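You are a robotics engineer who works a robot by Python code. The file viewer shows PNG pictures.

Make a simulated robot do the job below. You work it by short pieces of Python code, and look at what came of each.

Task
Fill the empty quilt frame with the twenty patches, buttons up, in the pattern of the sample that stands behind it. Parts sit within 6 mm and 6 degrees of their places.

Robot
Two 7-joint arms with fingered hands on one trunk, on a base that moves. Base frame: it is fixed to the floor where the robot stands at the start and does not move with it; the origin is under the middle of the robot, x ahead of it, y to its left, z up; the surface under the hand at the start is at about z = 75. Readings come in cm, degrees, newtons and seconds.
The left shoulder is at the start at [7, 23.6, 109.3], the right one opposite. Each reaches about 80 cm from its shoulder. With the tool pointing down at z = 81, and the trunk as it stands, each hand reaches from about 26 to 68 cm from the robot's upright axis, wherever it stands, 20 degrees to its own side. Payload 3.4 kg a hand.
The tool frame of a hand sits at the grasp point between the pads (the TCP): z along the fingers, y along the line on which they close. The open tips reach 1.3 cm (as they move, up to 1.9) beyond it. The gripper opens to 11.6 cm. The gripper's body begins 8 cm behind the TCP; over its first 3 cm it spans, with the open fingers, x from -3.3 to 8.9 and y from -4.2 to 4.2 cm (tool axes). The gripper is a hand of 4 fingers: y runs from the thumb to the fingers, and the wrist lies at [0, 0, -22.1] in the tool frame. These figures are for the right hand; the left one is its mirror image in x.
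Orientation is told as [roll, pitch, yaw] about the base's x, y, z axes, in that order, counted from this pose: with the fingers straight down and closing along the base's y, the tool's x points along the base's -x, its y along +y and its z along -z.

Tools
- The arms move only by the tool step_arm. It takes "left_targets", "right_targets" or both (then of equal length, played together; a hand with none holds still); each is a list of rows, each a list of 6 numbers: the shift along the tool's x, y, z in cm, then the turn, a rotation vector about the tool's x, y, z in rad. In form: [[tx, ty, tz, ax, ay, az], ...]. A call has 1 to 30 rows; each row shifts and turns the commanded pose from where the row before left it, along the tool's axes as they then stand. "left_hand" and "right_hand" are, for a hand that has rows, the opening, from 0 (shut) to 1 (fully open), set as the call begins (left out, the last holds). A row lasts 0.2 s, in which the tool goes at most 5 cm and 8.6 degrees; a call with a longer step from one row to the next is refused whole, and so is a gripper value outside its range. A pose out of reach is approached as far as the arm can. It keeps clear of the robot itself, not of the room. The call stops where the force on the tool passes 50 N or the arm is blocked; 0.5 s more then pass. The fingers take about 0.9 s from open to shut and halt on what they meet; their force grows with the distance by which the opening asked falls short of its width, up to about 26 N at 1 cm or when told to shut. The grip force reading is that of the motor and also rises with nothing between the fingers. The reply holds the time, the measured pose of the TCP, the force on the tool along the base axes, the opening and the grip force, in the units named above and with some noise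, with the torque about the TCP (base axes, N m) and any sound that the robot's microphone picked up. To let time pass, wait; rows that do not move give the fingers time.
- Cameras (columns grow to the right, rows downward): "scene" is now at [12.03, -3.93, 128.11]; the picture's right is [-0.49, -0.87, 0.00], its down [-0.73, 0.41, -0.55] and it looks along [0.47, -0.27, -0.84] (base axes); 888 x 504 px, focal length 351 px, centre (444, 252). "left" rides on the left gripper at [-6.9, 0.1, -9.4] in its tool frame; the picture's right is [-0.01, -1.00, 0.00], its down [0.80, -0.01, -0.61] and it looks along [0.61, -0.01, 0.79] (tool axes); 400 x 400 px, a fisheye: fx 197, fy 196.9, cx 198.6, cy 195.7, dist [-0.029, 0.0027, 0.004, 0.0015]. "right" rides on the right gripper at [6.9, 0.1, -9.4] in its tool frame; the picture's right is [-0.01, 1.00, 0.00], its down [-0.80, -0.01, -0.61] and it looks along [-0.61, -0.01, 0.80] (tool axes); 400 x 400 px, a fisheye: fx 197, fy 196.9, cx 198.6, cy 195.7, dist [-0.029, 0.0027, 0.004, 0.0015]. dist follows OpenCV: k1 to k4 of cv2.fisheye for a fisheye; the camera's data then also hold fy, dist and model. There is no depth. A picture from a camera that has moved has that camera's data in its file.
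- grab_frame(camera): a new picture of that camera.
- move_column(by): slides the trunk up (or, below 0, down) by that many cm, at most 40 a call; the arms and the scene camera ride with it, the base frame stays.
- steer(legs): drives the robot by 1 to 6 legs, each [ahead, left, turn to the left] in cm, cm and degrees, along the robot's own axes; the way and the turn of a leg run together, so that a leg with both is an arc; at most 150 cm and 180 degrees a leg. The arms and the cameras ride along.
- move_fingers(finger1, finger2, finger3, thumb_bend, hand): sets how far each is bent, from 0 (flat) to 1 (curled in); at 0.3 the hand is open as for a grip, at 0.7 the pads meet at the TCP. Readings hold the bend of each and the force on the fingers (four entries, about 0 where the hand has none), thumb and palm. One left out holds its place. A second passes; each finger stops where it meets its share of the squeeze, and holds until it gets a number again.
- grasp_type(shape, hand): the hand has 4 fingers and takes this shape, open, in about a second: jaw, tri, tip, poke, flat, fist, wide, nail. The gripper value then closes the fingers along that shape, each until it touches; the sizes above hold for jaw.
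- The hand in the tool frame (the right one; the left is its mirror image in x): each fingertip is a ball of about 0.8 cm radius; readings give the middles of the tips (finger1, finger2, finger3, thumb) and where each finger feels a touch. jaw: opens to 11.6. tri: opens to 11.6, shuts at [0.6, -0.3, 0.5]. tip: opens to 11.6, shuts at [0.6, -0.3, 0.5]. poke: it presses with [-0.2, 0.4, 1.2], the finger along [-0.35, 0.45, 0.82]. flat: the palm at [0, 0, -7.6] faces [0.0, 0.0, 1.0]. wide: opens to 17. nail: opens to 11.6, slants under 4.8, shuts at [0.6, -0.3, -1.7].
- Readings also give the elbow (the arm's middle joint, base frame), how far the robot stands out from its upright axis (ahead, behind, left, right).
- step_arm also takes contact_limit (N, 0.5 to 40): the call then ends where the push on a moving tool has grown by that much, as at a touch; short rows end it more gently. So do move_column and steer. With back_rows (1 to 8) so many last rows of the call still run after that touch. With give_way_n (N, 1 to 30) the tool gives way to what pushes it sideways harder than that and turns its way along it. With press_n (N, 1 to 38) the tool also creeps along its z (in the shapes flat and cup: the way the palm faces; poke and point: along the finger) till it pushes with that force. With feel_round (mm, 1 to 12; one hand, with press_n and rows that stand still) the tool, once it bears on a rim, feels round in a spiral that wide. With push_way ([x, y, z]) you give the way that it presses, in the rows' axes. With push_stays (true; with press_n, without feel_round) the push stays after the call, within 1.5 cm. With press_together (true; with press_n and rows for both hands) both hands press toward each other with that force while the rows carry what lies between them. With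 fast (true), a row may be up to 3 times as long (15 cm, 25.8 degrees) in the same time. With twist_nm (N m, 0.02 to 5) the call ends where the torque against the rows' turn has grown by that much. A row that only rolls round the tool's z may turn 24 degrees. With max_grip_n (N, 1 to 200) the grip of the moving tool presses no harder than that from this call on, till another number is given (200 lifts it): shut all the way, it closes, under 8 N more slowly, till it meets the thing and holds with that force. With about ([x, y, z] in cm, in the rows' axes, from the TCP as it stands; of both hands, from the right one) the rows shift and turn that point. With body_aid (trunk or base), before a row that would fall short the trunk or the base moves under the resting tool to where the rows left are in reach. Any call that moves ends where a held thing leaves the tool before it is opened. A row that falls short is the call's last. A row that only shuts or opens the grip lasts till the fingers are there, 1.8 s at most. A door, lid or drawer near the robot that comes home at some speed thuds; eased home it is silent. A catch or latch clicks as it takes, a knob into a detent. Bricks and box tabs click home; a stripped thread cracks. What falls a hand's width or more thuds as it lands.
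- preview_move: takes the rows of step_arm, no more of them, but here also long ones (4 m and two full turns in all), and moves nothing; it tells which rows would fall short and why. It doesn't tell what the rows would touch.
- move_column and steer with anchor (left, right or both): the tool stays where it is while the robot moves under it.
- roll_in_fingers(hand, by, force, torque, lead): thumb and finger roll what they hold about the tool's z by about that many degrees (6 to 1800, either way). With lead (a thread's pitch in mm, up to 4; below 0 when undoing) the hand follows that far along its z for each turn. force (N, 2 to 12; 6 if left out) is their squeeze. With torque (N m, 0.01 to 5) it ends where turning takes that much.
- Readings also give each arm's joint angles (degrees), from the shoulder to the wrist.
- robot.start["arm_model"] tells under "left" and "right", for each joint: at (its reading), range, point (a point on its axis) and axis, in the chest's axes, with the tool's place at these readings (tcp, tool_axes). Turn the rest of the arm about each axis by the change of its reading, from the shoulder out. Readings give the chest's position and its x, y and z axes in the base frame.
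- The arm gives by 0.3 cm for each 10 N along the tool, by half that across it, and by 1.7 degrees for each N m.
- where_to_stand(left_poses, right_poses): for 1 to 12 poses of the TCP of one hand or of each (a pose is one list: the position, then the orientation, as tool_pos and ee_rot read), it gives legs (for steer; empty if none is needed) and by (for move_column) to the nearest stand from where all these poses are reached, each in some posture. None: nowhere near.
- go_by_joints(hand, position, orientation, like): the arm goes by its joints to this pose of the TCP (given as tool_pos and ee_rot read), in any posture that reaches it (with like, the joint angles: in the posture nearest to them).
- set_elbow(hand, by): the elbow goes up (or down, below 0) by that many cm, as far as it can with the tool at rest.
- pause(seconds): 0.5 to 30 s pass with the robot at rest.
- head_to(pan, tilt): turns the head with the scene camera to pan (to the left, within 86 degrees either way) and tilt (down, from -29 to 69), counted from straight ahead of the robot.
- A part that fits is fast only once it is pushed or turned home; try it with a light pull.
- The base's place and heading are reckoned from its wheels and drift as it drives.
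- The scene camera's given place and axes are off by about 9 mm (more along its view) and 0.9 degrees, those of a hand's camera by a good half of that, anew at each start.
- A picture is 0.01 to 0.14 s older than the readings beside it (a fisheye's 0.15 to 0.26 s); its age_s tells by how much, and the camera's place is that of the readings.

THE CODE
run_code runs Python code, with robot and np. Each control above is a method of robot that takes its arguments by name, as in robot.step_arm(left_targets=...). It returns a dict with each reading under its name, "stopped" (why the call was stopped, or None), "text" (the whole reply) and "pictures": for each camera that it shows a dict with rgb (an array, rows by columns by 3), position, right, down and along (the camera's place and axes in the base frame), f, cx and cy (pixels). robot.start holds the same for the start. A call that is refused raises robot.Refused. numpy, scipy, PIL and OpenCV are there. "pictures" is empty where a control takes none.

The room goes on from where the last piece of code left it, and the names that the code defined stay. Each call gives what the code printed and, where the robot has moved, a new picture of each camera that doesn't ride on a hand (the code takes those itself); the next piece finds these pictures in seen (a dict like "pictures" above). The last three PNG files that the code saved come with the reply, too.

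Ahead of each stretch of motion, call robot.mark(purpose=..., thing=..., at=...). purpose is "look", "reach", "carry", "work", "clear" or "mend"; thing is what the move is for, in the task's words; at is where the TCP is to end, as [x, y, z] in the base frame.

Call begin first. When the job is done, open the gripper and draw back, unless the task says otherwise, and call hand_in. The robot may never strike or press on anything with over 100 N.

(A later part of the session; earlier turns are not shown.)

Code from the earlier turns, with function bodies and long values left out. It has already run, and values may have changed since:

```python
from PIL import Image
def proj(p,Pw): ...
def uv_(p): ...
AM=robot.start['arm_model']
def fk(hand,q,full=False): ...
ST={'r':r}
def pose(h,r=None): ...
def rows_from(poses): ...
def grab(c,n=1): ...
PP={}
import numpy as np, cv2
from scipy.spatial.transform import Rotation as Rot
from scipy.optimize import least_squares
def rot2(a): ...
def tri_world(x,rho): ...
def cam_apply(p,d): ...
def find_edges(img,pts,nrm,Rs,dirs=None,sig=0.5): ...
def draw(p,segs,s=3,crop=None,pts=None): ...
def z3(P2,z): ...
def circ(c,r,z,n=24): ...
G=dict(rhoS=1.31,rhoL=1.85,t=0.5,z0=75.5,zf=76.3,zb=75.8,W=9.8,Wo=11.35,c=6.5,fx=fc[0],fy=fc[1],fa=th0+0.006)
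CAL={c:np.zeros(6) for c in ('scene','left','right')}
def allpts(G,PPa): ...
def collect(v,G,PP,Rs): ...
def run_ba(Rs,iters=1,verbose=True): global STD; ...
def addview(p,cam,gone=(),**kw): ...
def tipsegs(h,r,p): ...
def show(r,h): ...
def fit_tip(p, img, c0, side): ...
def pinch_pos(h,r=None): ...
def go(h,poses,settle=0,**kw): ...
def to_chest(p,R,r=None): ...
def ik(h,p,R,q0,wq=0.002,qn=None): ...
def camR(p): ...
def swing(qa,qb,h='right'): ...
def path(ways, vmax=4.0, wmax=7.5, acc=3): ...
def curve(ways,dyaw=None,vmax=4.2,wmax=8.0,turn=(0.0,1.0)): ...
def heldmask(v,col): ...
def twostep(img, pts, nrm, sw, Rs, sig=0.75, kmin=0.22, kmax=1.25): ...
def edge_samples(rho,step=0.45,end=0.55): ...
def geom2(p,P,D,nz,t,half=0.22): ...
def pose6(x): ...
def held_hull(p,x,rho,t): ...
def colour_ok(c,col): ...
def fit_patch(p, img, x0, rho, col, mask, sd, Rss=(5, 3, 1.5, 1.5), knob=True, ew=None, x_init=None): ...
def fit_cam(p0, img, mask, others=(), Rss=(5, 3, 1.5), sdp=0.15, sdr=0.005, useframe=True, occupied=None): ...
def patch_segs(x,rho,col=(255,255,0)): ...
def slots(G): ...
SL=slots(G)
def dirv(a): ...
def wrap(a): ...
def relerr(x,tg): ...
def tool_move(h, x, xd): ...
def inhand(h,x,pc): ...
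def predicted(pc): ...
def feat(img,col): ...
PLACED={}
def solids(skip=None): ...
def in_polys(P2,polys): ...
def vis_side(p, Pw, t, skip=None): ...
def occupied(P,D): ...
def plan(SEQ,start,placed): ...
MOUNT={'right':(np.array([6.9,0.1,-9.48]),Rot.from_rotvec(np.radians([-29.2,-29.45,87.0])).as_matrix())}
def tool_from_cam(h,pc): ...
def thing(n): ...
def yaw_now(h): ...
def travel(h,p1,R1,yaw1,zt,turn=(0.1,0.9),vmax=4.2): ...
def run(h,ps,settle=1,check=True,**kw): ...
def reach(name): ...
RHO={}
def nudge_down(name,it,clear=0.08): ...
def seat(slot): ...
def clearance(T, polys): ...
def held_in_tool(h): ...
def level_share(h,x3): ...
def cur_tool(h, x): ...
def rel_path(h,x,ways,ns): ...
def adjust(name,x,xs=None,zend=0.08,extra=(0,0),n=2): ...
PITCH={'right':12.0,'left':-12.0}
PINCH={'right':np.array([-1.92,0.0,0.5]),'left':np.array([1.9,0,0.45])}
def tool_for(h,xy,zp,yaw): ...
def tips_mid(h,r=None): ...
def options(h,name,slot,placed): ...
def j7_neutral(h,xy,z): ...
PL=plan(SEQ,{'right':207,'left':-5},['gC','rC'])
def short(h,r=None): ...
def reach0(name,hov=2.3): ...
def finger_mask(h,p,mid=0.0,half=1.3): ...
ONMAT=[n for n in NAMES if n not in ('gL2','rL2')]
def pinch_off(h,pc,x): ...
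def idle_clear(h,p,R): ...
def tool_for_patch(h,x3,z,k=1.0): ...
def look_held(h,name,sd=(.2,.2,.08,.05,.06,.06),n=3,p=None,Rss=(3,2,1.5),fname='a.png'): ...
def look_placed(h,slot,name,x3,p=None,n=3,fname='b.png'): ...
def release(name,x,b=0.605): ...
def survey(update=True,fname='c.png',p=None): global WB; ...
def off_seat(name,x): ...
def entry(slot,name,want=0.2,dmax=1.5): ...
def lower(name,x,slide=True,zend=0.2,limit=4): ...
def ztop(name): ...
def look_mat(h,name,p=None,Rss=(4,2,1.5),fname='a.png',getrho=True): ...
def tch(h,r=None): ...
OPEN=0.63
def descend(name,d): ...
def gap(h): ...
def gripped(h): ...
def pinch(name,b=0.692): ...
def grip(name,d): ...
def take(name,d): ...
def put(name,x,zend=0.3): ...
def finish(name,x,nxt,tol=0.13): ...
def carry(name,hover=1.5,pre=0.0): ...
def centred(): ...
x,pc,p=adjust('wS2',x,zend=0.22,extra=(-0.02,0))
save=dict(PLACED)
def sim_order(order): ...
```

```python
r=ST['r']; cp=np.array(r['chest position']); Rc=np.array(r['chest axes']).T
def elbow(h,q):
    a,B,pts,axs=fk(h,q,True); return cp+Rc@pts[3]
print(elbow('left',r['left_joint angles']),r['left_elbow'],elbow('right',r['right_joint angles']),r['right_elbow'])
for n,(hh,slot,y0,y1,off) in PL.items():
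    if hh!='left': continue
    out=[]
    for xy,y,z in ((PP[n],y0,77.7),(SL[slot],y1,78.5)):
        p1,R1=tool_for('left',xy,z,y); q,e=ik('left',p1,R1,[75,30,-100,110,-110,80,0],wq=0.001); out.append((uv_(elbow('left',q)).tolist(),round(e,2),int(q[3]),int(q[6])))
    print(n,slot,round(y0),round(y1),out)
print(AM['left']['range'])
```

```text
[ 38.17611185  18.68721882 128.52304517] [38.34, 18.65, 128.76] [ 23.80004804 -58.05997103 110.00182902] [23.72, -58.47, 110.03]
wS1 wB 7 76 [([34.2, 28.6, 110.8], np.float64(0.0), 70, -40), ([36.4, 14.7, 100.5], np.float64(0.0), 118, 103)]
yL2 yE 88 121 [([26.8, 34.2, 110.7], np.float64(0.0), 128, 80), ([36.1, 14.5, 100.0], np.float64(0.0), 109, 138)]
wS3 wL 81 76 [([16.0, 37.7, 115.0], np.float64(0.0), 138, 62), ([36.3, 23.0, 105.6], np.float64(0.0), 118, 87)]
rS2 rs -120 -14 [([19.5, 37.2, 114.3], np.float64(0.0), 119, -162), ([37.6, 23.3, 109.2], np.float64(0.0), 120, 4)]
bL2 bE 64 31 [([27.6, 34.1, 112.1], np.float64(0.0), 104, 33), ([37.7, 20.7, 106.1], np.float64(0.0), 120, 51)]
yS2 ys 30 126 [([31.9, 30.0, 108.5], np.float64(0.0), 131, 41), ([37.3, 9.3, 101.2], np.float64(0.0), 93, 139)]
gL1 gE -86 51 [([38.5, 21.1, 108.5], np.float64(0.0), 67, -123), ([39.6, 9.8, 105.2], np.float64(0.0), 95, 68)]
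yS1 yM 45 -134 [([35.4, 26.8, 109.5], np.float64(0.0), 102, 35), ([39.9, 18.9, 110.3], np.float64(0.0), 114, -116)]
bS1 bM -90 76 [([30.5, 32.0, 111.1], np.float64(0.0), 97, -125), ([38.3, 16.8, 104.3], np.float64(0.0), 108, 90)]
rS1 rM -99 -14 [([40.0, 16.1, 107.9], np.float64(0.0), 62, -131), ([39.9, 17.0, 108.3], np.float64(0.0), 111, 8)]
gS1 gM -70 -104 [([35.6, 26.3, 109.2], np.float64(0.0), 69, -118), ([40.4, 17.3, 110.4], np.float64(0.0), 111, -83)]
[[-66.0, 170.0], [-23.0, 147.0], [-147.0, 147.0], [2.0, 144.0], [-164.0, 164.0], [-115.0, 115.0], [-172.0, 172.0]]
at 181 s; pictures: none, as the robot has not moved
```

```python
def run2(psl,psr,settle=2,**kw):
    L=rows_from(psl); Rr=rows_from(psr); n=max(len(L),len(Rr)); z=[[0.]*6]
    L=L+z*(n-len(L)); Rr=Rr+z*(n-len(Rr))
    tx=robot.preview_move(left_targets=L,right_targets=Rr)['text']
    if not tx.startswith('every row'): print(tx); raise RuntimeError('not in reach')
    r=ST['r']=robot.step_arm(left_targets=L+z*settle,right_targets=Rr+z*settle,**kw)
    if r['stopped']: print('STOPPED',r['stopped'])
    return r
def reach_path(name,hov=2.3):
    h,slot,y0,y1,off=PL[name]; p1,R1=tool_for(h,PP[name],ztop(name)+hov,y0)
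    return travel(h,p1,R1,y0,82.0),p1
ST['yaw_left']=-4.8; print(PITCH)
assert off_seat('wS2',x)<0.13
release('wS2',x,OPEN)
psl,pl=reach_path('wS1',2.8); psr,pr=reach_path('bS2',2.3)
print(len(psl),len(psr),pl,pr)
print(robot.preview_move(left_targets=rows_from(psl))['text'][:200]); print(robot.preview_move(right_targets=rows_from(psr))['text'][:200])
```

```text
{'right': 12.0, 'left': -12.0}
t 182.3 [32.74, -29.35, 79.36] [-2.2, 10.5, -44.2] F [-0.08, 0.4, -0.15] tips [-1.93, 1.82, 0.46] [-1.79, -1.7, 0.52] ff [0.0, 0.0] q [76, 35, -105, 116, -101, 73, -158]
placed: cam 41 0.4 | patch [8, 8, 5] 0.28 along apex -0.06 across -0.01 z 0.00 yaw -0.2 tilt 0.4 -0.5
11 8 [68.83512433  4.28424341 80.27452259] [ 26.43710912 -43.91753347  79.81927173]
every row is in reach
left fingertips at the last pose, as now bent (base frame): [[69.9, 10.9, 80.3], [66.2, 10.5, 79.5], [67.8, -2.6, 79.5], [71.5, -2.2, 80.3]]
every row is in reach
right fingertips at the last pose, as now bent (base frame): [[35.7, -41.6, 81.7], [28.4, -45.5, 79.0], [24.8, -45.8, 79.0], [17.2, -43.1, 81.3]]
at 182 s; pictures: scene, b.png
```

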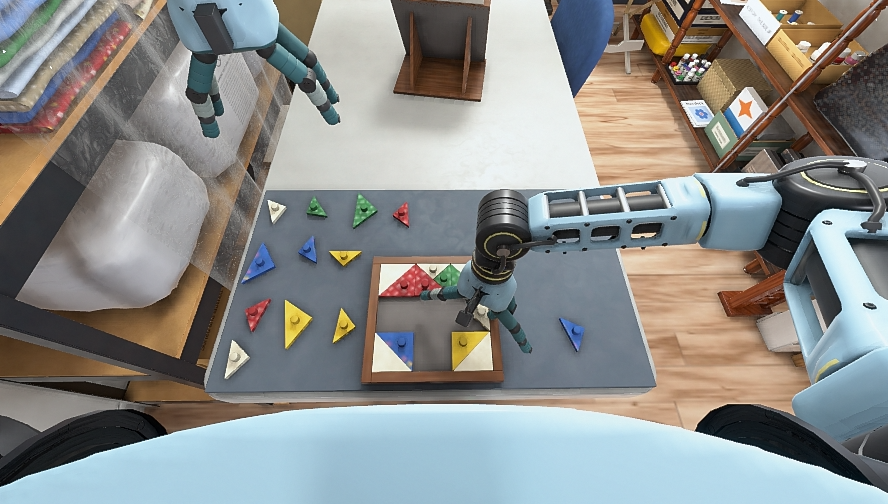

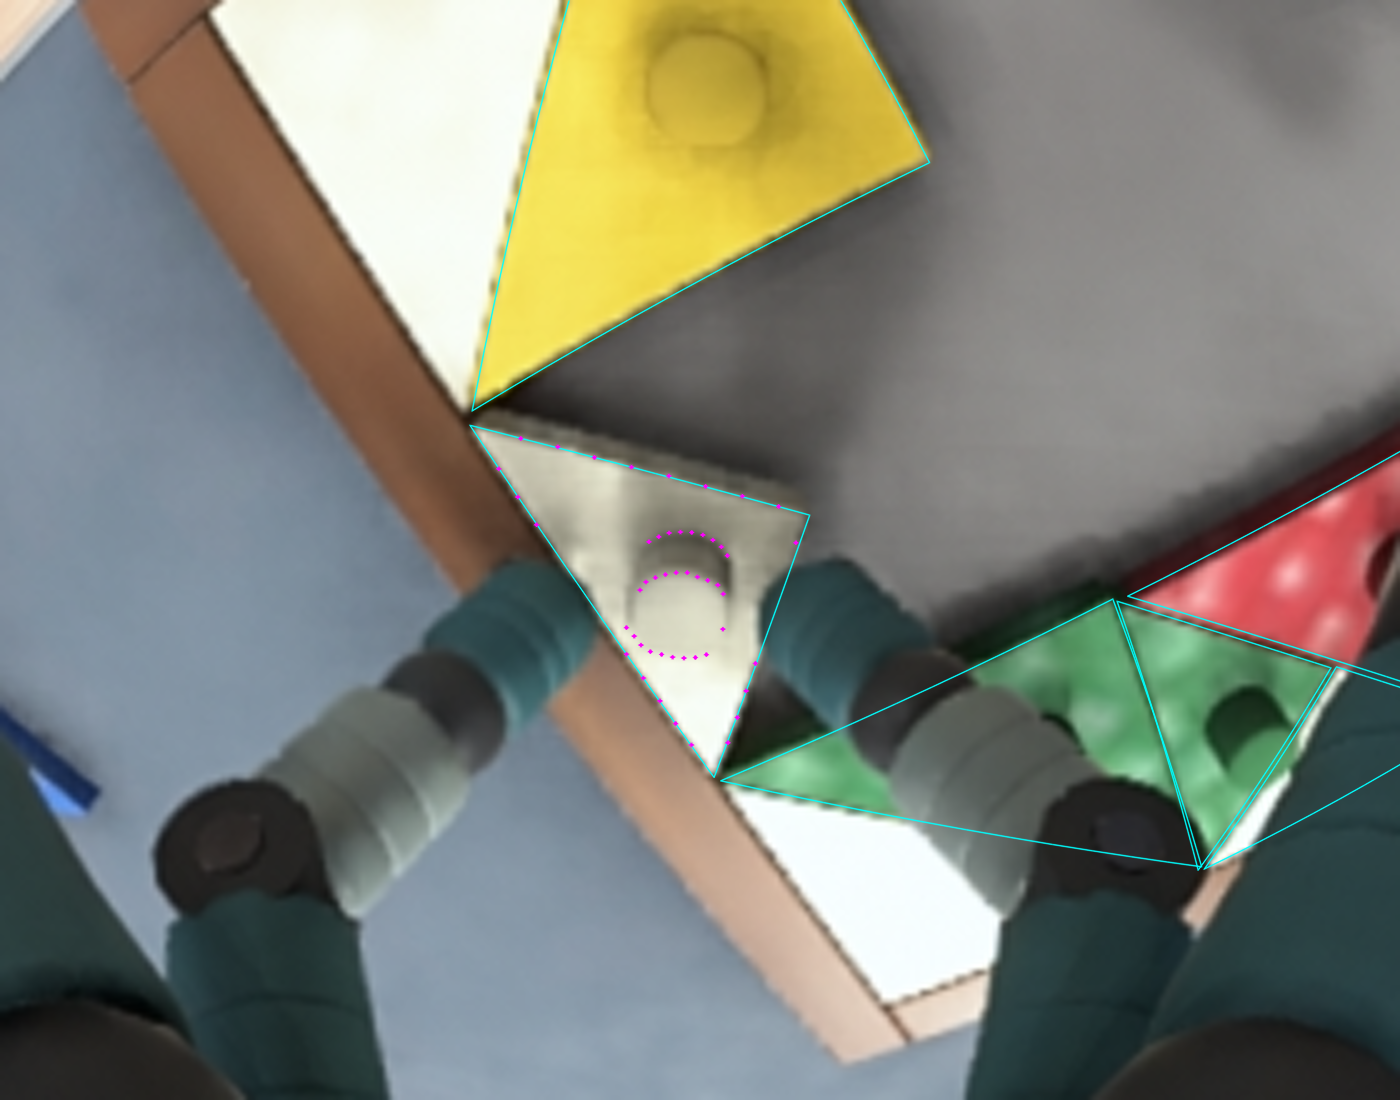

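```python
psl,pl=reach_path('wS1',2.8); psr,pr=reach_path('bS2',2.8)
robot.mark(purpose='reach',thing=thing('wS1'),at=[float(q) for q in pl-[0,0,1.75]])
r=ST['r']=robot.move_fingers(finger1=0,thumb_bend=0,finger2=OPEN,finger3=OPEN,hand='left'); short('left')
psl,pl=reach_path('wS1',2.8); psr,pr=reach_path('bS2',2.8)
r=run2(psl,psr,max_grip_n=12); short('left'); short('right'); ST['yaw_left']=PL['wS1'][2]; ST['yaw_right']=PL['bS2'][2]
print(r['left_fingertips'],r['left_bend'],uv_(np.array(r['left_elbow'])))
survey()
p=grab('left',4); h='left'; fm=finger_mask(h,p,*tips_mid(h)); p0=cam_apply(p,CAL[h]); q=dict(p0); q['rgb']=(p['rgb']*(1-0.35*fm[...,None])).astype(np.uint8)
Image.fromarray(draw(q,tipsegs(h,r,p0)+[(z3(tri_world(PP[n],G['rho'+n[1]]),G['z0']+G['t']),(255,0,255)) for n in ONMAT],3,(0,0,400,400))).save('a.png')
```

```text
t 184.7 [52.65, -8.13, 109.72] [0.1, 0.2, -4.8] F [-0.02, 0.06, -0.16] tips [1.83, 1.82, 0.45] [1.89, -1.75, 0.51] ff [0.1, 0.0] q [126, 45, -108, 100, -64, 94, -28]
t 187.9 [68.84, 4.27, 80.2] [0.0, -12.0, 7.1] F [0.52, 0.27, -0.18] tips [1.83, 1.82, 0.45] [1.89, -1.75, 0.51] ff [0.0, 0.1] q [92, 46, -123, 73, -89, 53, -38]
t 187.9 [26.27, -44.06, 80.42] [0.0, 12.0, -84.9] F [0.03, -0.25, -0.07] tips [-1.93, 1.82, 0.46] [-1.79, -1.7, 0.52] ff [0.0, 0.0] q [72, 79, -105, 134, -106, 62, -144]
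[[-1.9, 9.51, -1.47], [1.83, 1.82, 0.45], [1.89, -1.75, 0.51], [-1.92, -9.22, -1.09]] [0.0, 0.63, 0.63, 0.0] [ 35.4  27.8 116.2]
survey cam 292 [-0.09 -0.04 -0.13] 0.12
gC [12, 18, 1] [-0.06 0.01 0.1] was [-0.02 0.03 0.5]
rC [0, 18, 11] [-0.03 0.07 0.0] was [-0.03 0.01 -0.1]
yC [12, 18, 12] [-0.02 0.08 -0.3] was [-0.00 0.07 -0.2]
bC [12, 15, 11] [-0.02 -0.08 0.2] was [0.02 -0.07 0.1]
wT [8, 8, 8] [-0.08 0.03 -0.5] was [-0.06 0.03 -0.5]
gs [8, 0, 5] [-0.21 -0.20 -0.4] was [-0.09 -0.03 -0.7]
rE [12, 18, 0] [-0.00 -0.19 -0.1] was [-0.00 -0.10 -0.3]
wR [8, 12, 8] [-0.06 0.00 -0.0] was [-0.06 -0.01 -0.2]
at 188 s; pictures: scene, c.png, a.png
```

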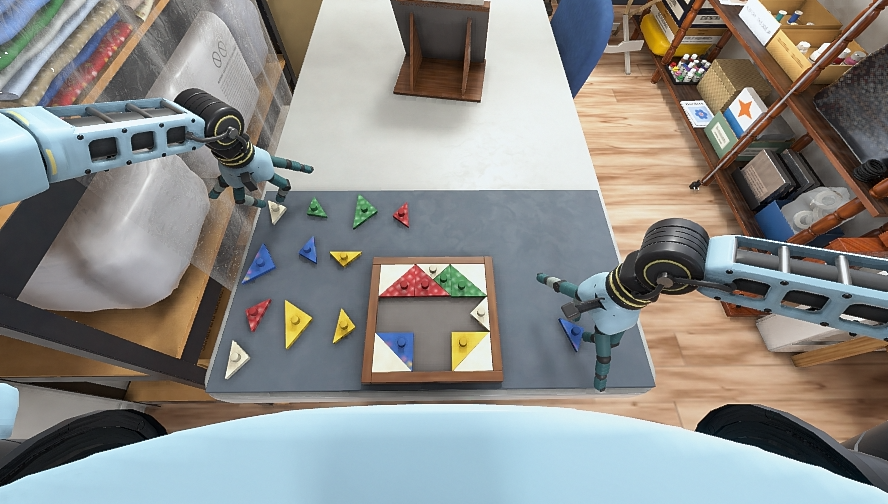

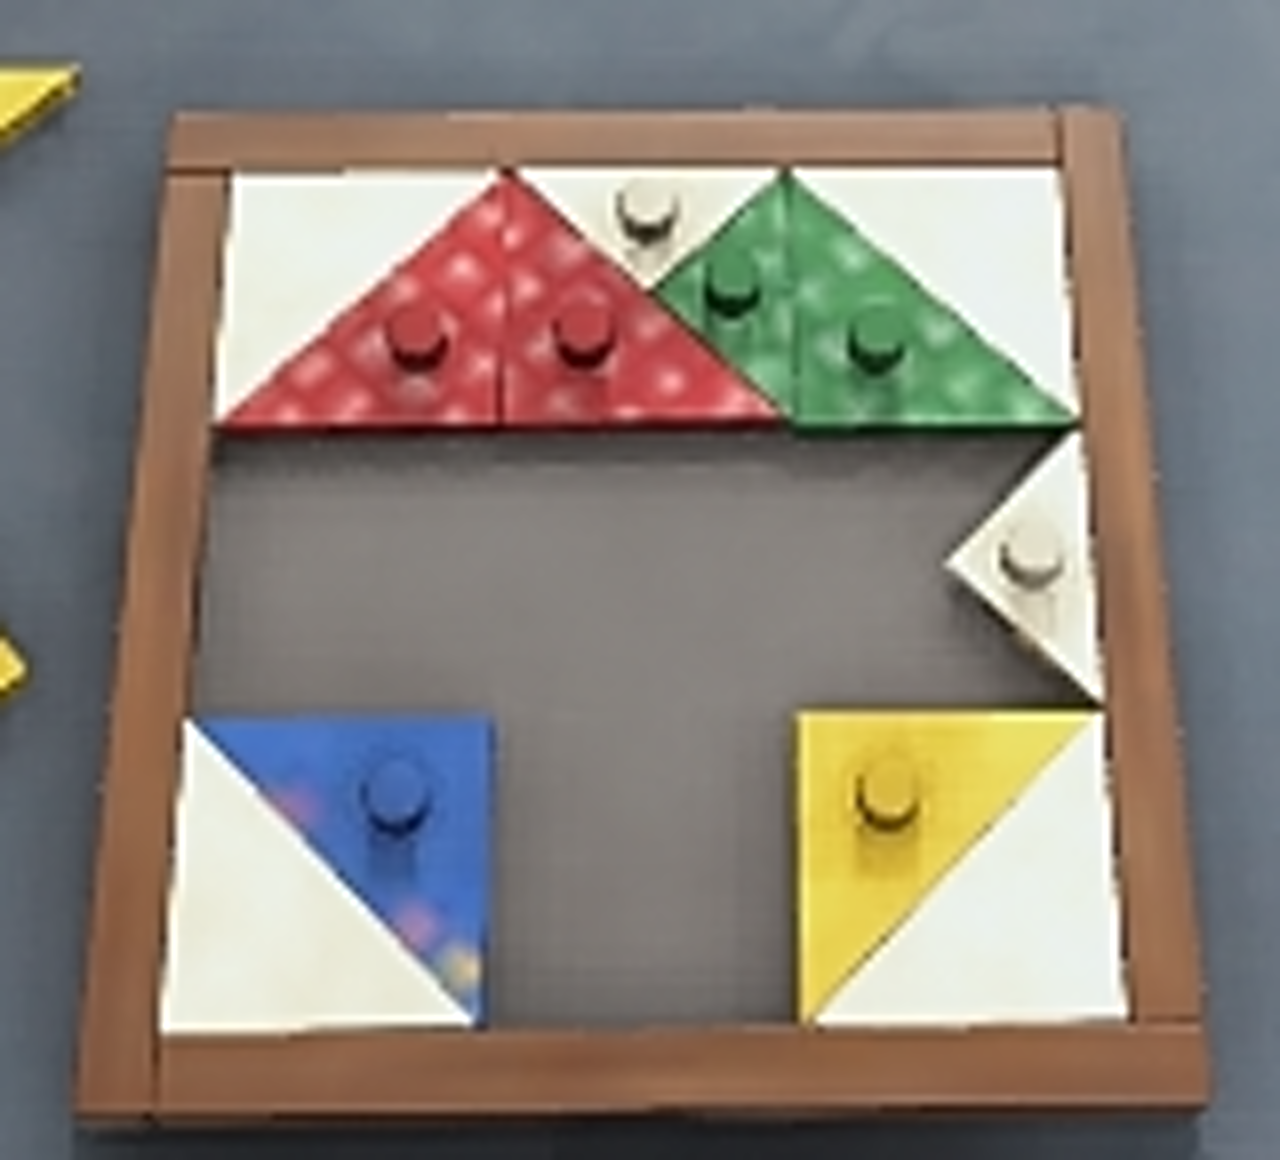

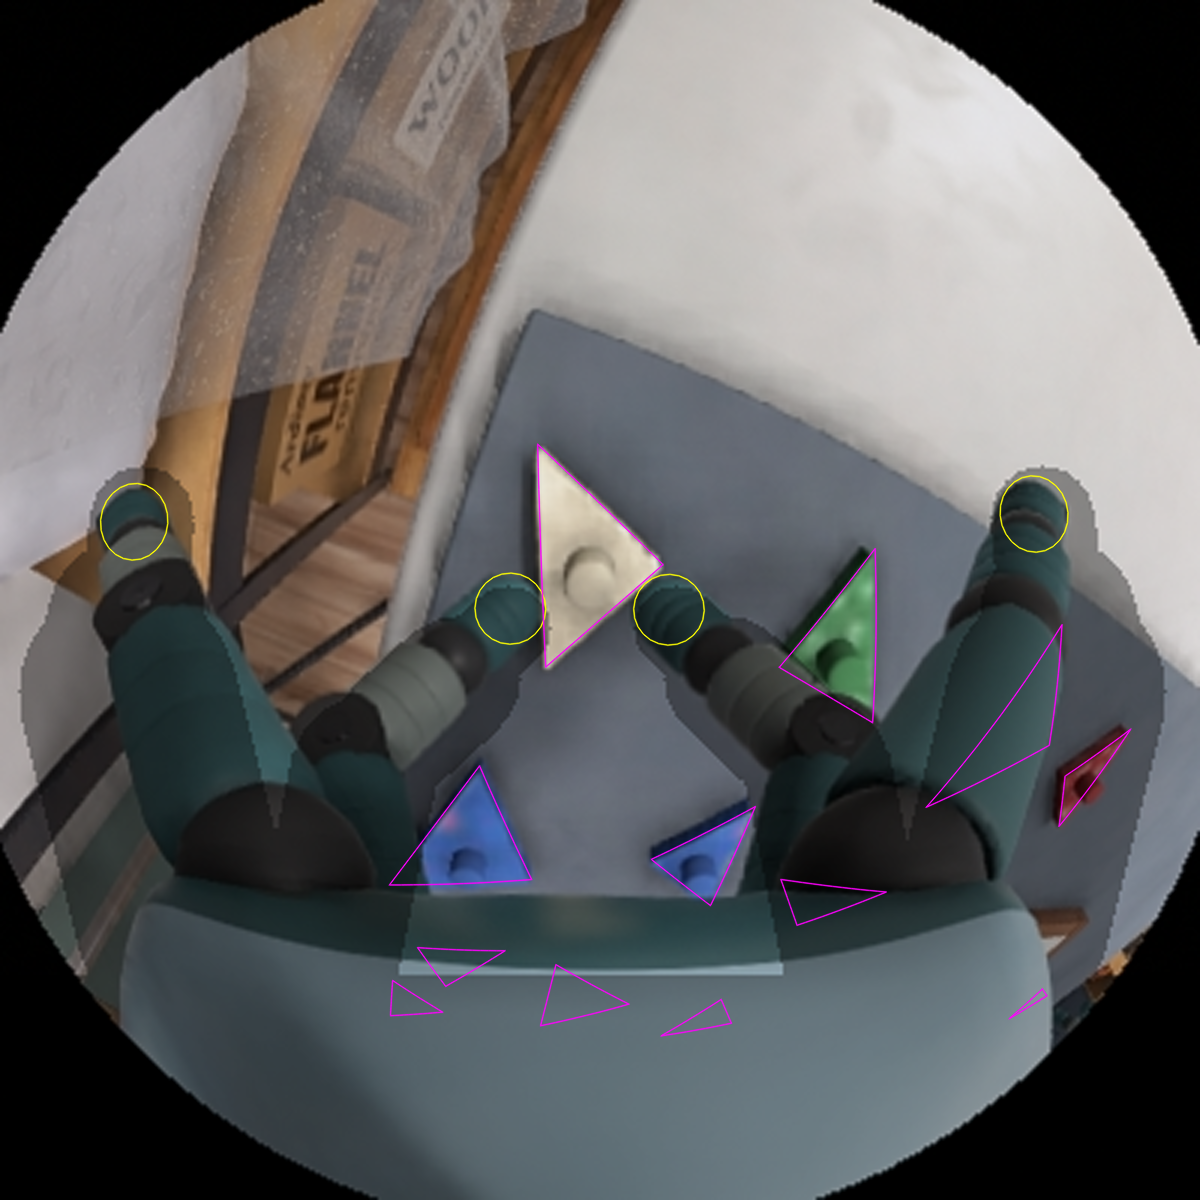

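```python
finger_mask_r=finger_mask
def finger_mask(h,p,mid=0.0,half=1.3):
    if h=='right': return finger_mask_r(h,p,mid,half)
    m=np.zeros((400,400),np.uint8); cx=196.5+mid*14.8
    for sg in (-1,1):
        tx=cx+sg*half*14.8; f=lambda x:196.5+sg*x; k=(half-1.3)/2.1
        for a,b,rad in (((tx,203),(tx+sg*(19-8*k),217),14),((tx+sg*(19-8*k),218),(f(60+25*k),235),19),((f(76+22*k),245),(f(78+22*k),300),24),
                        ((f(150),172),(f(148),198),16),((f(146),203),(f(140),225),25),((f(138),228),(f(118),285),36)):
            cv2.line(m,(int(a[0]),int(a[1])),(int(b[0]),int(b[1])),1,2*int(rad))
    m[292:]=1
    return m
img=p['rgb'].astype(np.float32); t,R=pose('left'); f=np.array(ST['r']['left_fingertips']); pts=[]
for k,side in ((1,-1),(2,1)):
    c=t+R@f[k]; xx,m,e=fit_tip(p0,img,c,side); pts.append(m); print(k,proj(p0,c)[0].round(2),xx.round(2),round(e,2),0.8/np.linalg.norm(c-p0['position'])*197)
pr_=grab('right',4); pr0=cam_apply(pr_,CAL['right']); t,R=pose('right'); f=np.array(ST['r']['right_fingertips'])
for k,side in ((1,1),(2,-1)):
    c=t+R@f[k]; xx,m,e=fit_tip(pr0,pr_['rgb'].astype(np.float32),c,side); print('right',k,proj(pr0,c)[0].round(2),xx.round(2),round(e,2),0.8/np.linalg.norm(c-pr0['position'])*197)
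q=dict(p0); q['rgb']=np.clip(p['rgb']*1.5,0,255).astype(np.uint8)
Image.fromarray(draw(q,tipsegs('left',ST['r'],p0),10,(135,170,260,235),pts=np.vstack(pts))).save('b.png')
fm=finger_mask(h,p,*tips_mid(h)); q['rgb']=np.clip(p['rgb']*(1+0.8*fm[...,None]),0,255).astype(np.uint8)
Image.fromarray(draw(q,[],2,(0,0,400,400))).save('c.png')
x,pc,p,d=look_mat('left','wS1',p=p)
```

```text
1 [169.62 202.39] [168.55 203.65  12.07] 0.33 11.840069406153043
2 [222.5  202.75] [221.94 203.23  12.07] 0.28 11.796444940385713
right 1 [221.04 210.78] [223.59 209.5   12.1 ] 0.06 12.476473091565683
right 2 [166.05 208.76] [166.85 210.16  12.31] 0.12 12.427389853537388
cam 26 [ 0.03 -0.08  0.01] 0.08 | patch [3, 8, 6] 0.13 moved [ 0.01 -0.03] 0.1 rho 1.362 | from pinch [-0.06 -0.08 -2.67]
at 188 s; pictures: b.png, c.png, a.png
```

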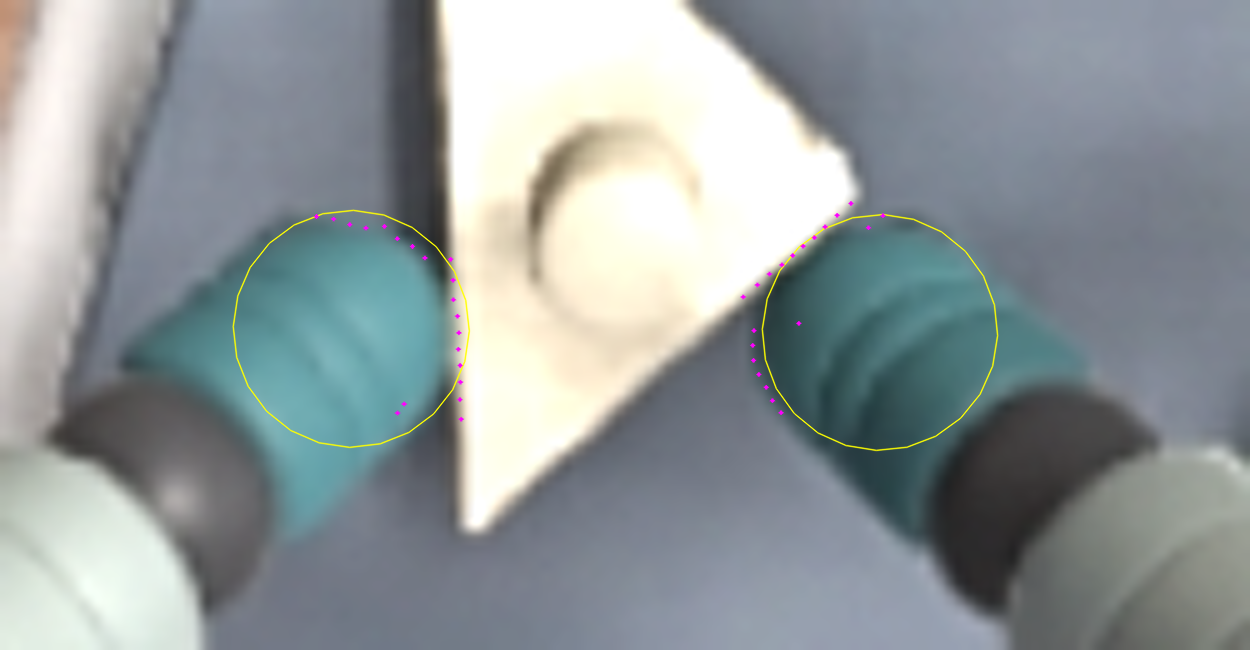

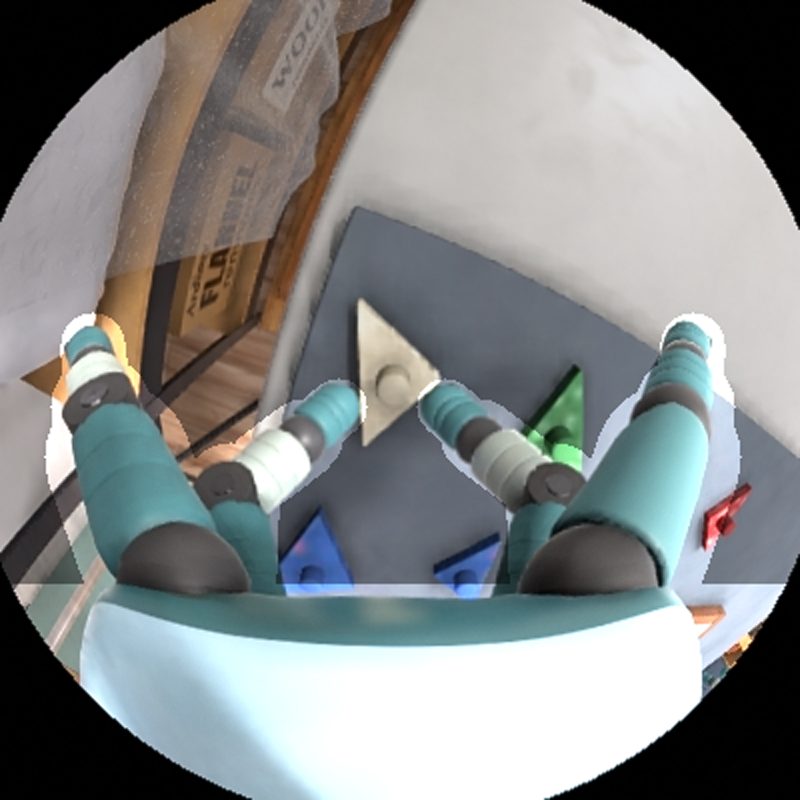

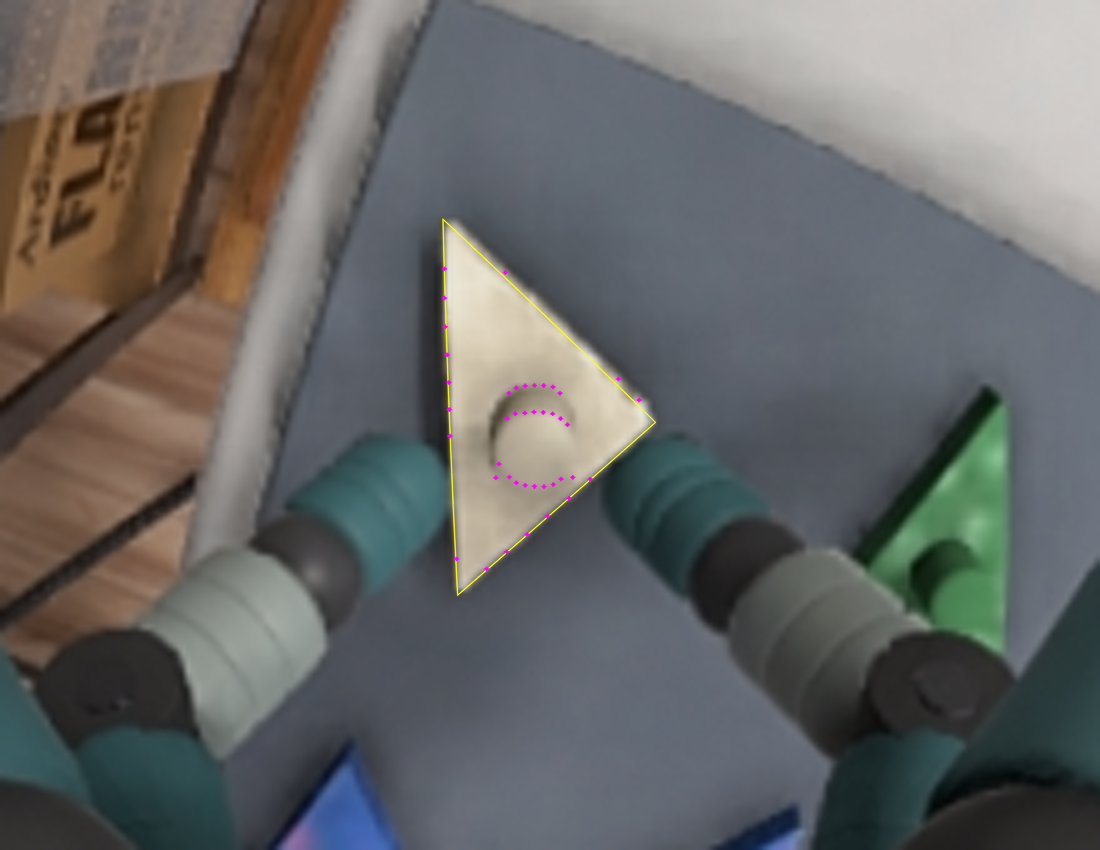

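```python
for hh,pp in (('left',p0),('right',pr0)):
    t,R=tool_from_cam(hh,pp); sx=1.9 if hh=='left' else -1.9
    print(hh,[proj(pp,t+R@np.array([sx,y,0.48]))[0].round(2) for y in (1.8,-1.8)],proj(pp,t+R@PINCH[hh])[0].round(2))
# left tips fitted on their dark-blue background side only
def tip_by_colour(img,c0,side):
    sc=(img[...,1]-img[...,0]).astype(np.float32); sc=np.repeat(sc[...,None],3,2)*4+100
    x=np.r_[c0,11.7]; ang=np.radians(np.linspace(140,265,20)) if side>0 else np.radians(np.linspace(-85,40,20)); n=np.stack([np.cos(ang),np.sin(ang)],1)
    for Rs in (3,2):
        pts=x[:2]+x[2]*n; off,mag,ci,co=find_edges(sc,pts[:,None,:],n,Rs); m=pts+n*off[:,None]
        x=least_squares(lambda x:np.r_[np.linalg.norm(m-x[:2],axis=1)-x[2],3*(x[2]-11.6)],x,loss='soft_l1',f_scale=0.2).x
    return x
print(tip_by_colour(img,[168,203.4],-1),tip_by_colour(img,[221.7,203.4],1))
```

```text
left [array([169.06, 203.34]), array([222.25, 203.41])] [195.6  203.71]
right [array([224.3 , 209.48]), array([167.35, 209.7 ])] [195.75 209.25]
[168.05724621 203.34366666  11.59021488] [221.70224959 203.88935693  11.60008031]
at 188 s; pictures: none, as the robot has not moved
```

```python
PINCH['left']=np.array([1.9,0.03,0.5])
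x,pc,p,d=look_mat('left','wS1',p=p,fname=None)
x,pc,p,d=grip('wS1',d); print(gripped('left'),gap('left'))
```

```text
cam 26 [ 0.03 -0.08  0.01] 0.08 | patch [6, 8, 5] 0.25 moved [ 0.03 -0.02] -0.5 rho 1.374 | from pinch [-0.05 -0.13 -2.62]
t 189.1 [68.75, 4.09, 78.69] [0.0, -12.0, 7.1] F [-0.11, -0.08, -0.23] tips [1.83, 1.82, 0.45] [1.89, -1.75, 0.51] ff [0.1, 0.0] q [90, 44, -123, 71, -89, 51, -38]
cam 21 [-0.07 -0.06  0.02] 0.08 | patch [7, 7, 6] 0.33 moved [-0.02  0.02] 0.1 rho 1.374 | from pinch [-0.01  0.05 -1.17]
t 189.8 [68.89, 4.15, 78.65] [0.0, -12.0, 7.2] F [0.08, -0.49, 0.02] tips [1.83, 1.82, 0.45] [1.89, -1.75, 0.51] ff [0.1, 0.0] q [90, 44, -123, 71, -89, 51, -38]
cam 21 [-0.15 -0.02  0.  ] 0.11 | patch [6, 8, 6] 0.28 moved [ 0.02 -0.02] 0.1 rho 1.374 | from pinch [-0.07 -0.03 -1.05]
t 190.9 [68.88, 4.14, 78.69] [0.0, -11.9, 7.2] F [-0.04, 0.07, 0.38] tips [1.88, 1.17, 0.57] [1.89, -1.38, 0.62] ff [3.4, 4.1] q [90, 44, -123, 71, -89, 51, -38]
touch [[0.12, -0.46, 0.04], [0.15, 0.51, 0.06]]
cam 17 [-0.15  0.01  0.03] 0.11 | patch [6, 6, 5] 0.24 moved [-0.07 -0.01] -0.8 rho 1.374 | from pinch [-0.1   0.11 -1.07]
True 2.55
at 191 s; pictures: scene, a.png
```

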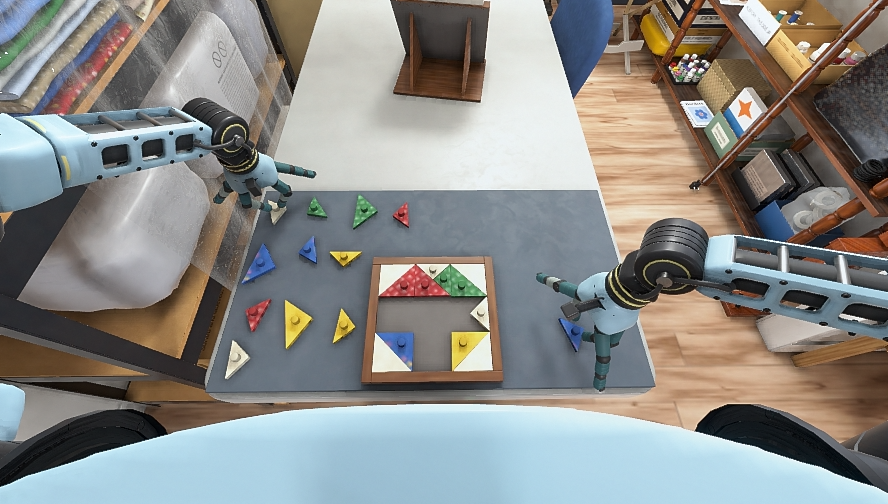

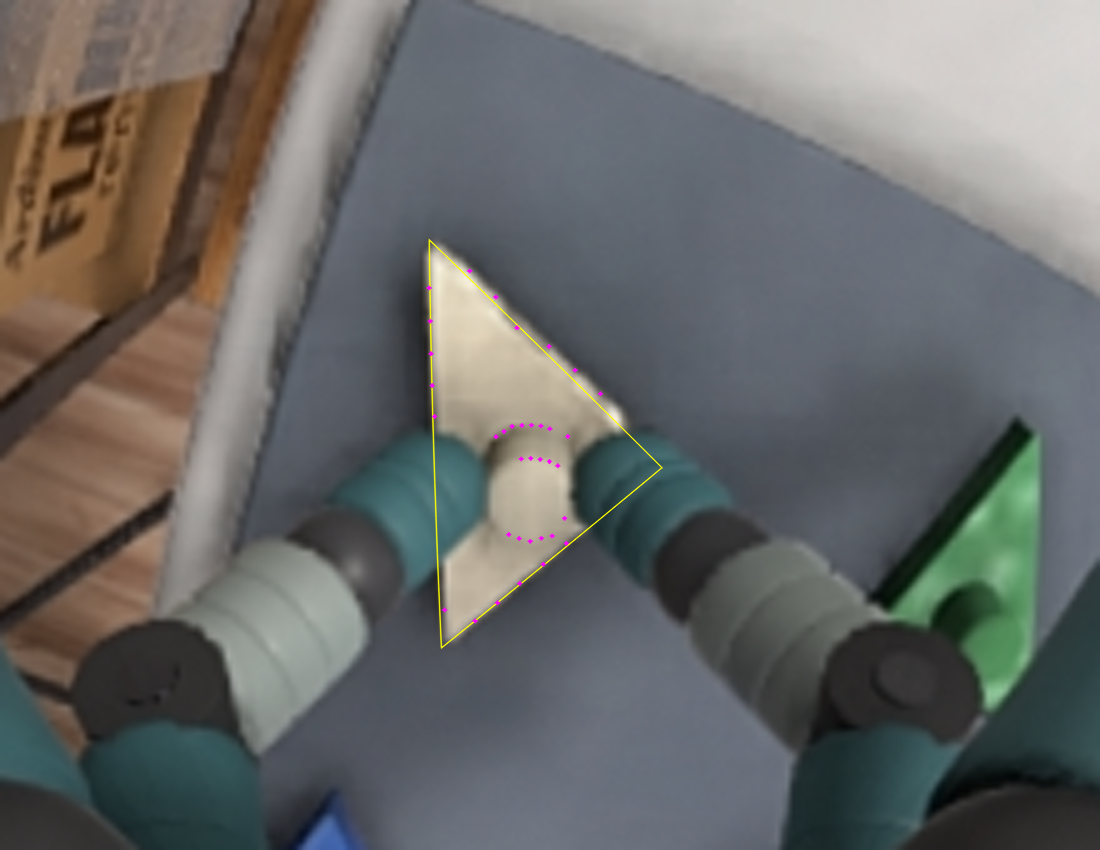

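```python
h='left'; name='wS1'
robot.mark(purpose='carry',thing=thing(name),at=[float(q) for q in tool_for(h,SL['wB'],G['zf']+1.0,76)[0]])
p0_,Ra=pose(h); print(held_in_tool(h)[0].round(2))
r=run(h,[(p0_+[0,0,z],Ra) for z in (0,0.15,0.5)],settle=2,check=False); short(h); print(tch(h))
ONMAT.remove(name)
x,pc,p=look_held(h,name,sd=(.25,.25,.1,.05,.1,.1)); print(x[:3].round(2),np.degrees(x[3:]).round(1),held_in_tool(h)[0].round(2))
for i in range(2):
    ST['r']=robot.pause(seconds=1.0); short(h); print(tch(h))
    x,pc,p=look_held(h,name); print(x[:3].round(2),np.degrees(x[3:]).round(1),held_in_tool(h)[0].round(2))
    if not gripped(h): break
```

```text
[2.22 0.04 1.53]
t 191.8 [68.86, 4.29, 79.02] [0.0, -12.0, 7.2] F [0.21, 0.04, -0.09] tips [1.88, 1.17, 0.57] [1.89, -1.38, 0.62] ff [3.9, 4.2] q [91, 45, -123, 72, -89, 52, -38]
[[0.12, -0.53, 0.08], [0.0, 0.5, -0.04]]
cam 20 [-0.12 -0.05  0.14] [ 0.06 -0.06  0.  ] 0.1 | patch [6, 6, 5] 0.26 sd [0.05 0.01 0.09] [0.3 1.  2.4] slip [ 0.08 -0.04  0.12] [ 0.7  3.3 -0.8]
[67.19  4.06 77.12] [-83.1   3.5  -0.7] [ 2.12 -0.    1.43]
t 192.8 [68.86, 4.29, 79.03] [0.0, -12.0, 7.2] F [0.14, -0.01, -0.02] tips [1.88, 1.17, 0.57] [1.89, -1.38, 0.62] ff [3.9, 4.2] q [91, 45, -123, 72, -89, 52, -38]
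[[0.08, -0.44, 0.12], [0.05, 0.5, -0.01]]
cam 20 [-0.12 -0.02  0.1 ] [ 0.02 -0.08  0.05] 0.09 | patch [6, 5, 5] 0.36 sd [0.04 0.03 0.07] [0.7 1.3 2.2] slip [ 0.09 -0.02  0.12] [ 0.3  1.  -1.3]
[67.26  4.05 77.3 ] [-82.9   4.4  -1.9] [ 2.02 -0.03  1.33]
t 193.8 [68.86, 4.29, 79.03] [0.0, -12.0, 7.2] F [0.0, 0.03, -0.04] tips [1.88, 1.17, 0.57] [1.89, -1.38, 0.62] ff [4.0, 4.2] q [91, 45, -123, 72, -89, 52, -38]
[[0.15, -0.42, 0.15], [0.17, 0.67, -0.02]]
cam 20 [-0.12 -0.03  0.1 ] [ 0.02 -0.08  0.04] 0.1 | patch [6, 5, 4] 0.22 sd [0.03 0.02 0.06] [0.6 1.  2.1] slip [ 0.05 -0.    0.09] [ 0.   0.2 -0.2]
[67.31  4.05 77.39] [-82.9   4.6  -2.2] [ 1.95 -0.04  1.25]
at 194 s; pictures: scene, a.png
```

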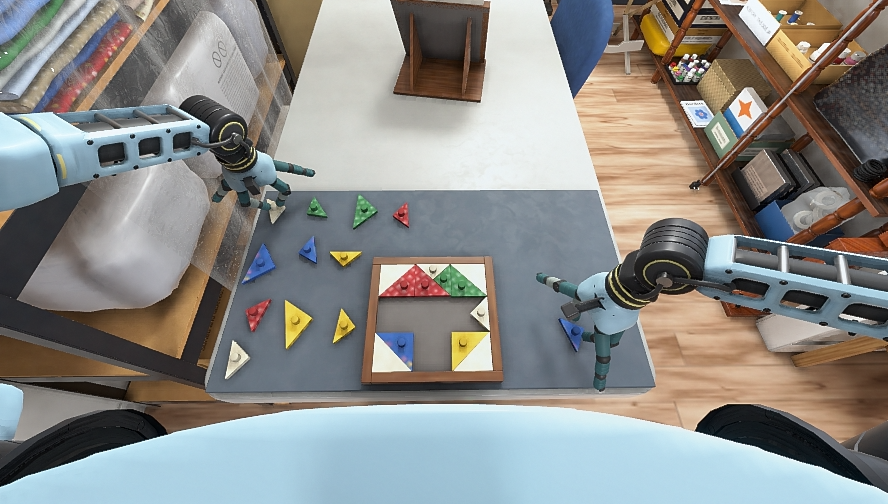

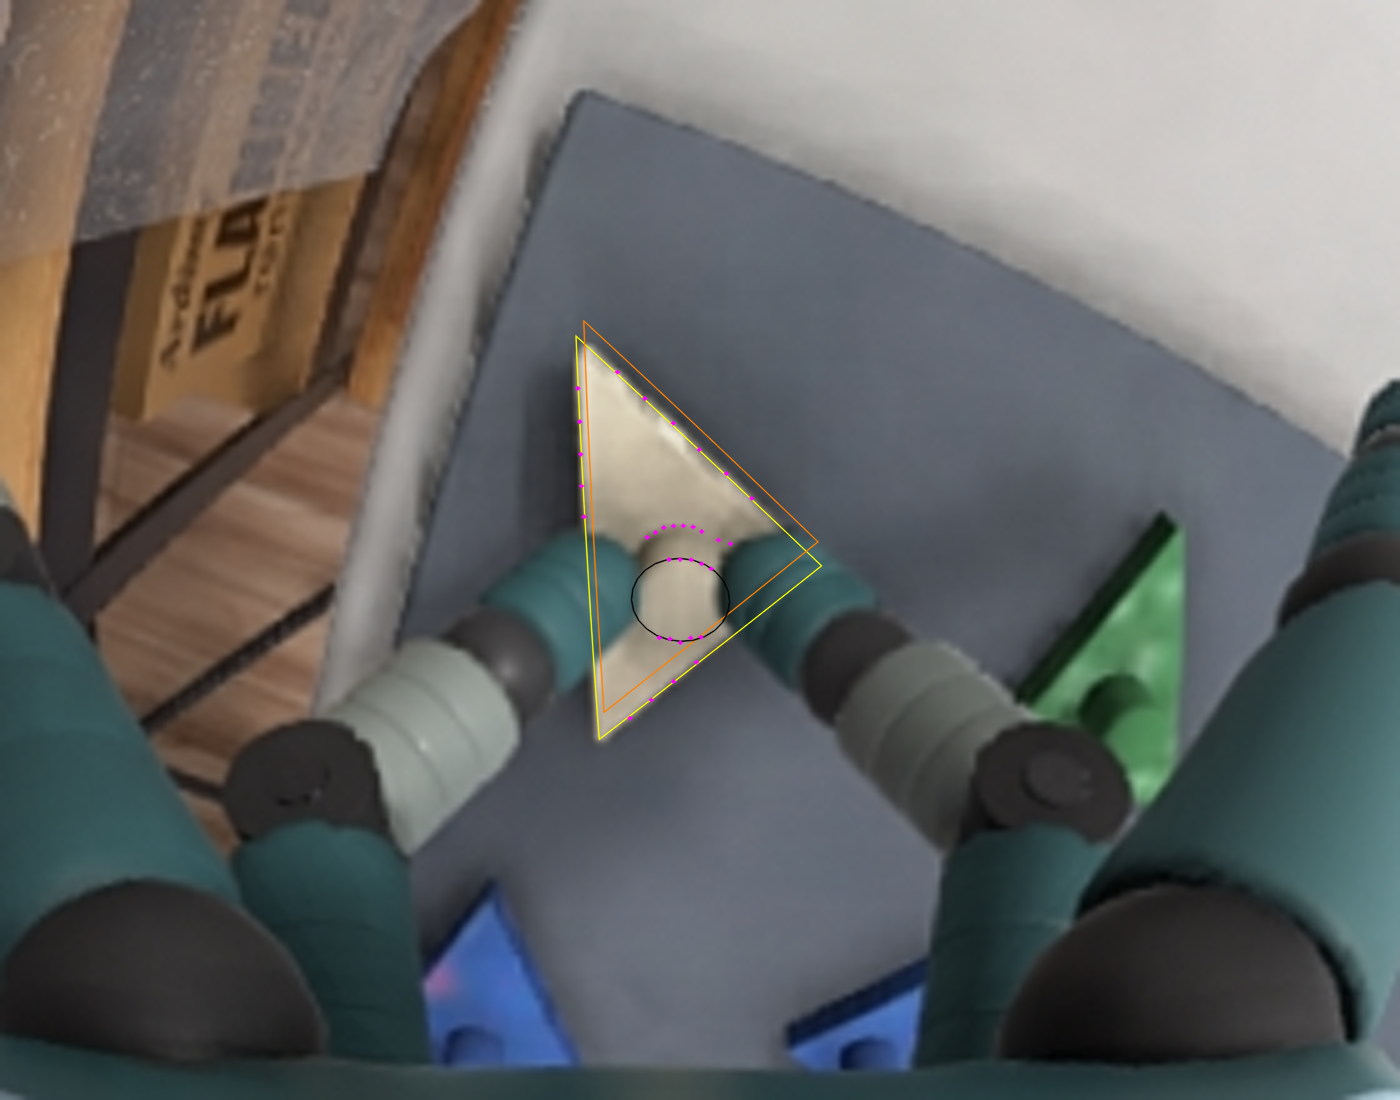

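```python
def anchor(h,hh=0.9):
    # slide the in-hand estimate along the view ray till the patch's top lies hh under the fingertip centres
    c,Rm=ST['ih']; a,B=MOUNT[h]; dd=CAL[h]; a=a+B@dd[:3]; B=B@Rot.from_rotvec(dd[3:]).as_matrix()
    n=(B@Rm)[:,2]; tip=np.array([PINCH[h][0],0,0.59]); v=B@c; tip[1]=(a+v)[1]
    s=(n@(tip-a)-hh)/(n@v); ST['ih']=(c*s,Rm)
def wall_mask(pc,x,rho,wmin=1.0):
    c,Rm=pose6(x); T=np.c_[tri_world(np.zeros(3),rho),np.zeros(3)]; m=np.zeros((400,400),np.uint8); ws=[]
    for k in range(3):
        A,Bq=T[k],T[(k+1)%3]; mid=(A+Bq)/2; P=np.array([A,Bq,mid,mid-[0,0,G['t']],[0,0,0]])@Rm.T+c; uv=proj(pc,P)[0]
        e=uv[1]-uv[0]; n=np.array([e[1],-e[0]])/np.linalg.norm(e); n*=np.sign(n@(uv[2]-uv[4])); w=(uv[3]-uv[2])@n; ws.append(round(float(w),1))
        if w>wmin: cv2.line(m,tuple(np.round(uv[0]+0.08*e).astype(int)),tuple(np.round(uv[1]-0.08*e).astype(int)),1,7)
    return m,ws
def fit2(pc,img,x0,rho,col,fm,sd,Rss,**kw):
    if col not in WALLY: return fit_patch(pc,img,x0,rho,col,fm,sd,Rss=Rss,**kw)
    wm,ws=wall_mask(pc,x0,rho); x1,i1=fit_patch(pc,img,x0,rho,col,fm|wm,sd,Rss=Rss,**kw)
    i1['per']=list(i1['per'])+['walls',ws]
    return x1,i1
WALLY='w'
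def look_held(h,name,sd=(.2,.2,.05,.05,.06,.06),n=3,p=None,Rss=(3,2,1.5),fname='a.png',hh=0.9):
    p=p or grab(h,n); img=p['rgb'].astype(np.float32); p0=cam_apply(p,CAL[h]); rho=RHO.get(name,G['rho'+name[1]]); sd=list(sd); sd[2]=min(sd[2],0.05)
    anchor(h,hh); fm=finger_mask(h,p,*tips_mid(h)); x0=predicted(p0)
    mask=fm|cv2.dilate(held_hull(p0,x0,rho,G['t']),np.ones((11,11),np.uint8))
    for nn,xx in PLACED.values(): cv2.fillConvexPoly(mask,cv2.convexHull(np.round(proj(p0,np.vstack([circ(xx,0.8,G['zf']),circ(xx,0.8,G['zf']+1.05)]))[0]).astype(np.int32)),1)
    pc,ic=fit_cam(p0,img,mask,[q for q in ONMAT if q!=name],occupied=occupied); x0=predicted(pc)
    x,ih=fit2(pc,img,x0,rho,name[0],fm,sd,Rss)
    print('cam',ic['n'],ic['d'][:3].round(2),np.degrees(ic['d'][3:]).round(2),round(ic['med'],2),'| patch',ih['per'],round(ih['med'],2),'sd',ih['sd'][:3].round(2),np.degrees(ih['sd'][3:]).round(1),'slip',(x-x0)[:3].round(2),np.degrees(wrap((x-x0)[3:])).round(1))
    inhand(h,x,pc); ST['fitok']=ih['n']>=8 and ih['med']<0.4 and ic['n']>30
    segs=patch_segs(x,rho)+[(z3(tri_world(xx,G['rho'+nn[1]]),G['zf']),(0,255,255)) for nn,xx in PLACED.values()]
    if fname: Image.fromarray(draw(pc,segs,6,(90,110,305,290),pts=ih['m'])).save(fname)
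    return x,pc,p
RHO['wS1']=1.345
for i in range(3):
    x,pc,p=look_held('left','wS1',p=p,hh=0.95); print(x[:3].round(2),np.degrees(x[3:]).round(1),held_in_tool(h)[0].round(2))
```

```text
cam 20 [-0.12 -0.03  0.1 ] [ 0.02 -0.08  0.04] 0.1 | patch [0, 6, 5, 'walls', [3.1, -1.4, -3.9]] 0.09 sd [0.03 0.01 0.05] [0.4 1.  2. ] slip [-0.06  0.06  0.01] [ 0.3 -2.9  1.9]
[67.1   4.09 77.09] [-82.7   1.7  -0.3] [2.21 0.03 1.5 ]
cam 20 [-0.12 -0.03  0.1 ] [ 0.02 -0.08  0.04] 0.1 | patch [0, 5, 5, 'walls', [2.6, -1.2, -3.7]] 0.06 sd [0.03 0.02 0.05] [0.6 1.2 2. ] slip [ 0.01 -0.01 -0.  ] [0.2 0.4 0.1]
[67.11  4.09 77.09] [-82.5   2.1  -0.1] [2.21 0.02 1.5 ]
cam 20 [-0.12 -0.03  0.1 ] [ 0.02 -0.08  0.04] 0.1 | patch [0, 5, 4, 'walls', [2.6, -1.2, -3.7]] 0.06 sd [0.03 0.02 0.05] [0.6 1.2 2.1] slip [ 0. -0.  0.] [0.  0.2 0.2]
[67.11  4.08 77.09] [-82.5   2.2   0. ] [2.21 0.02 1.5 ]
at 194 s; pictures: a.png
```

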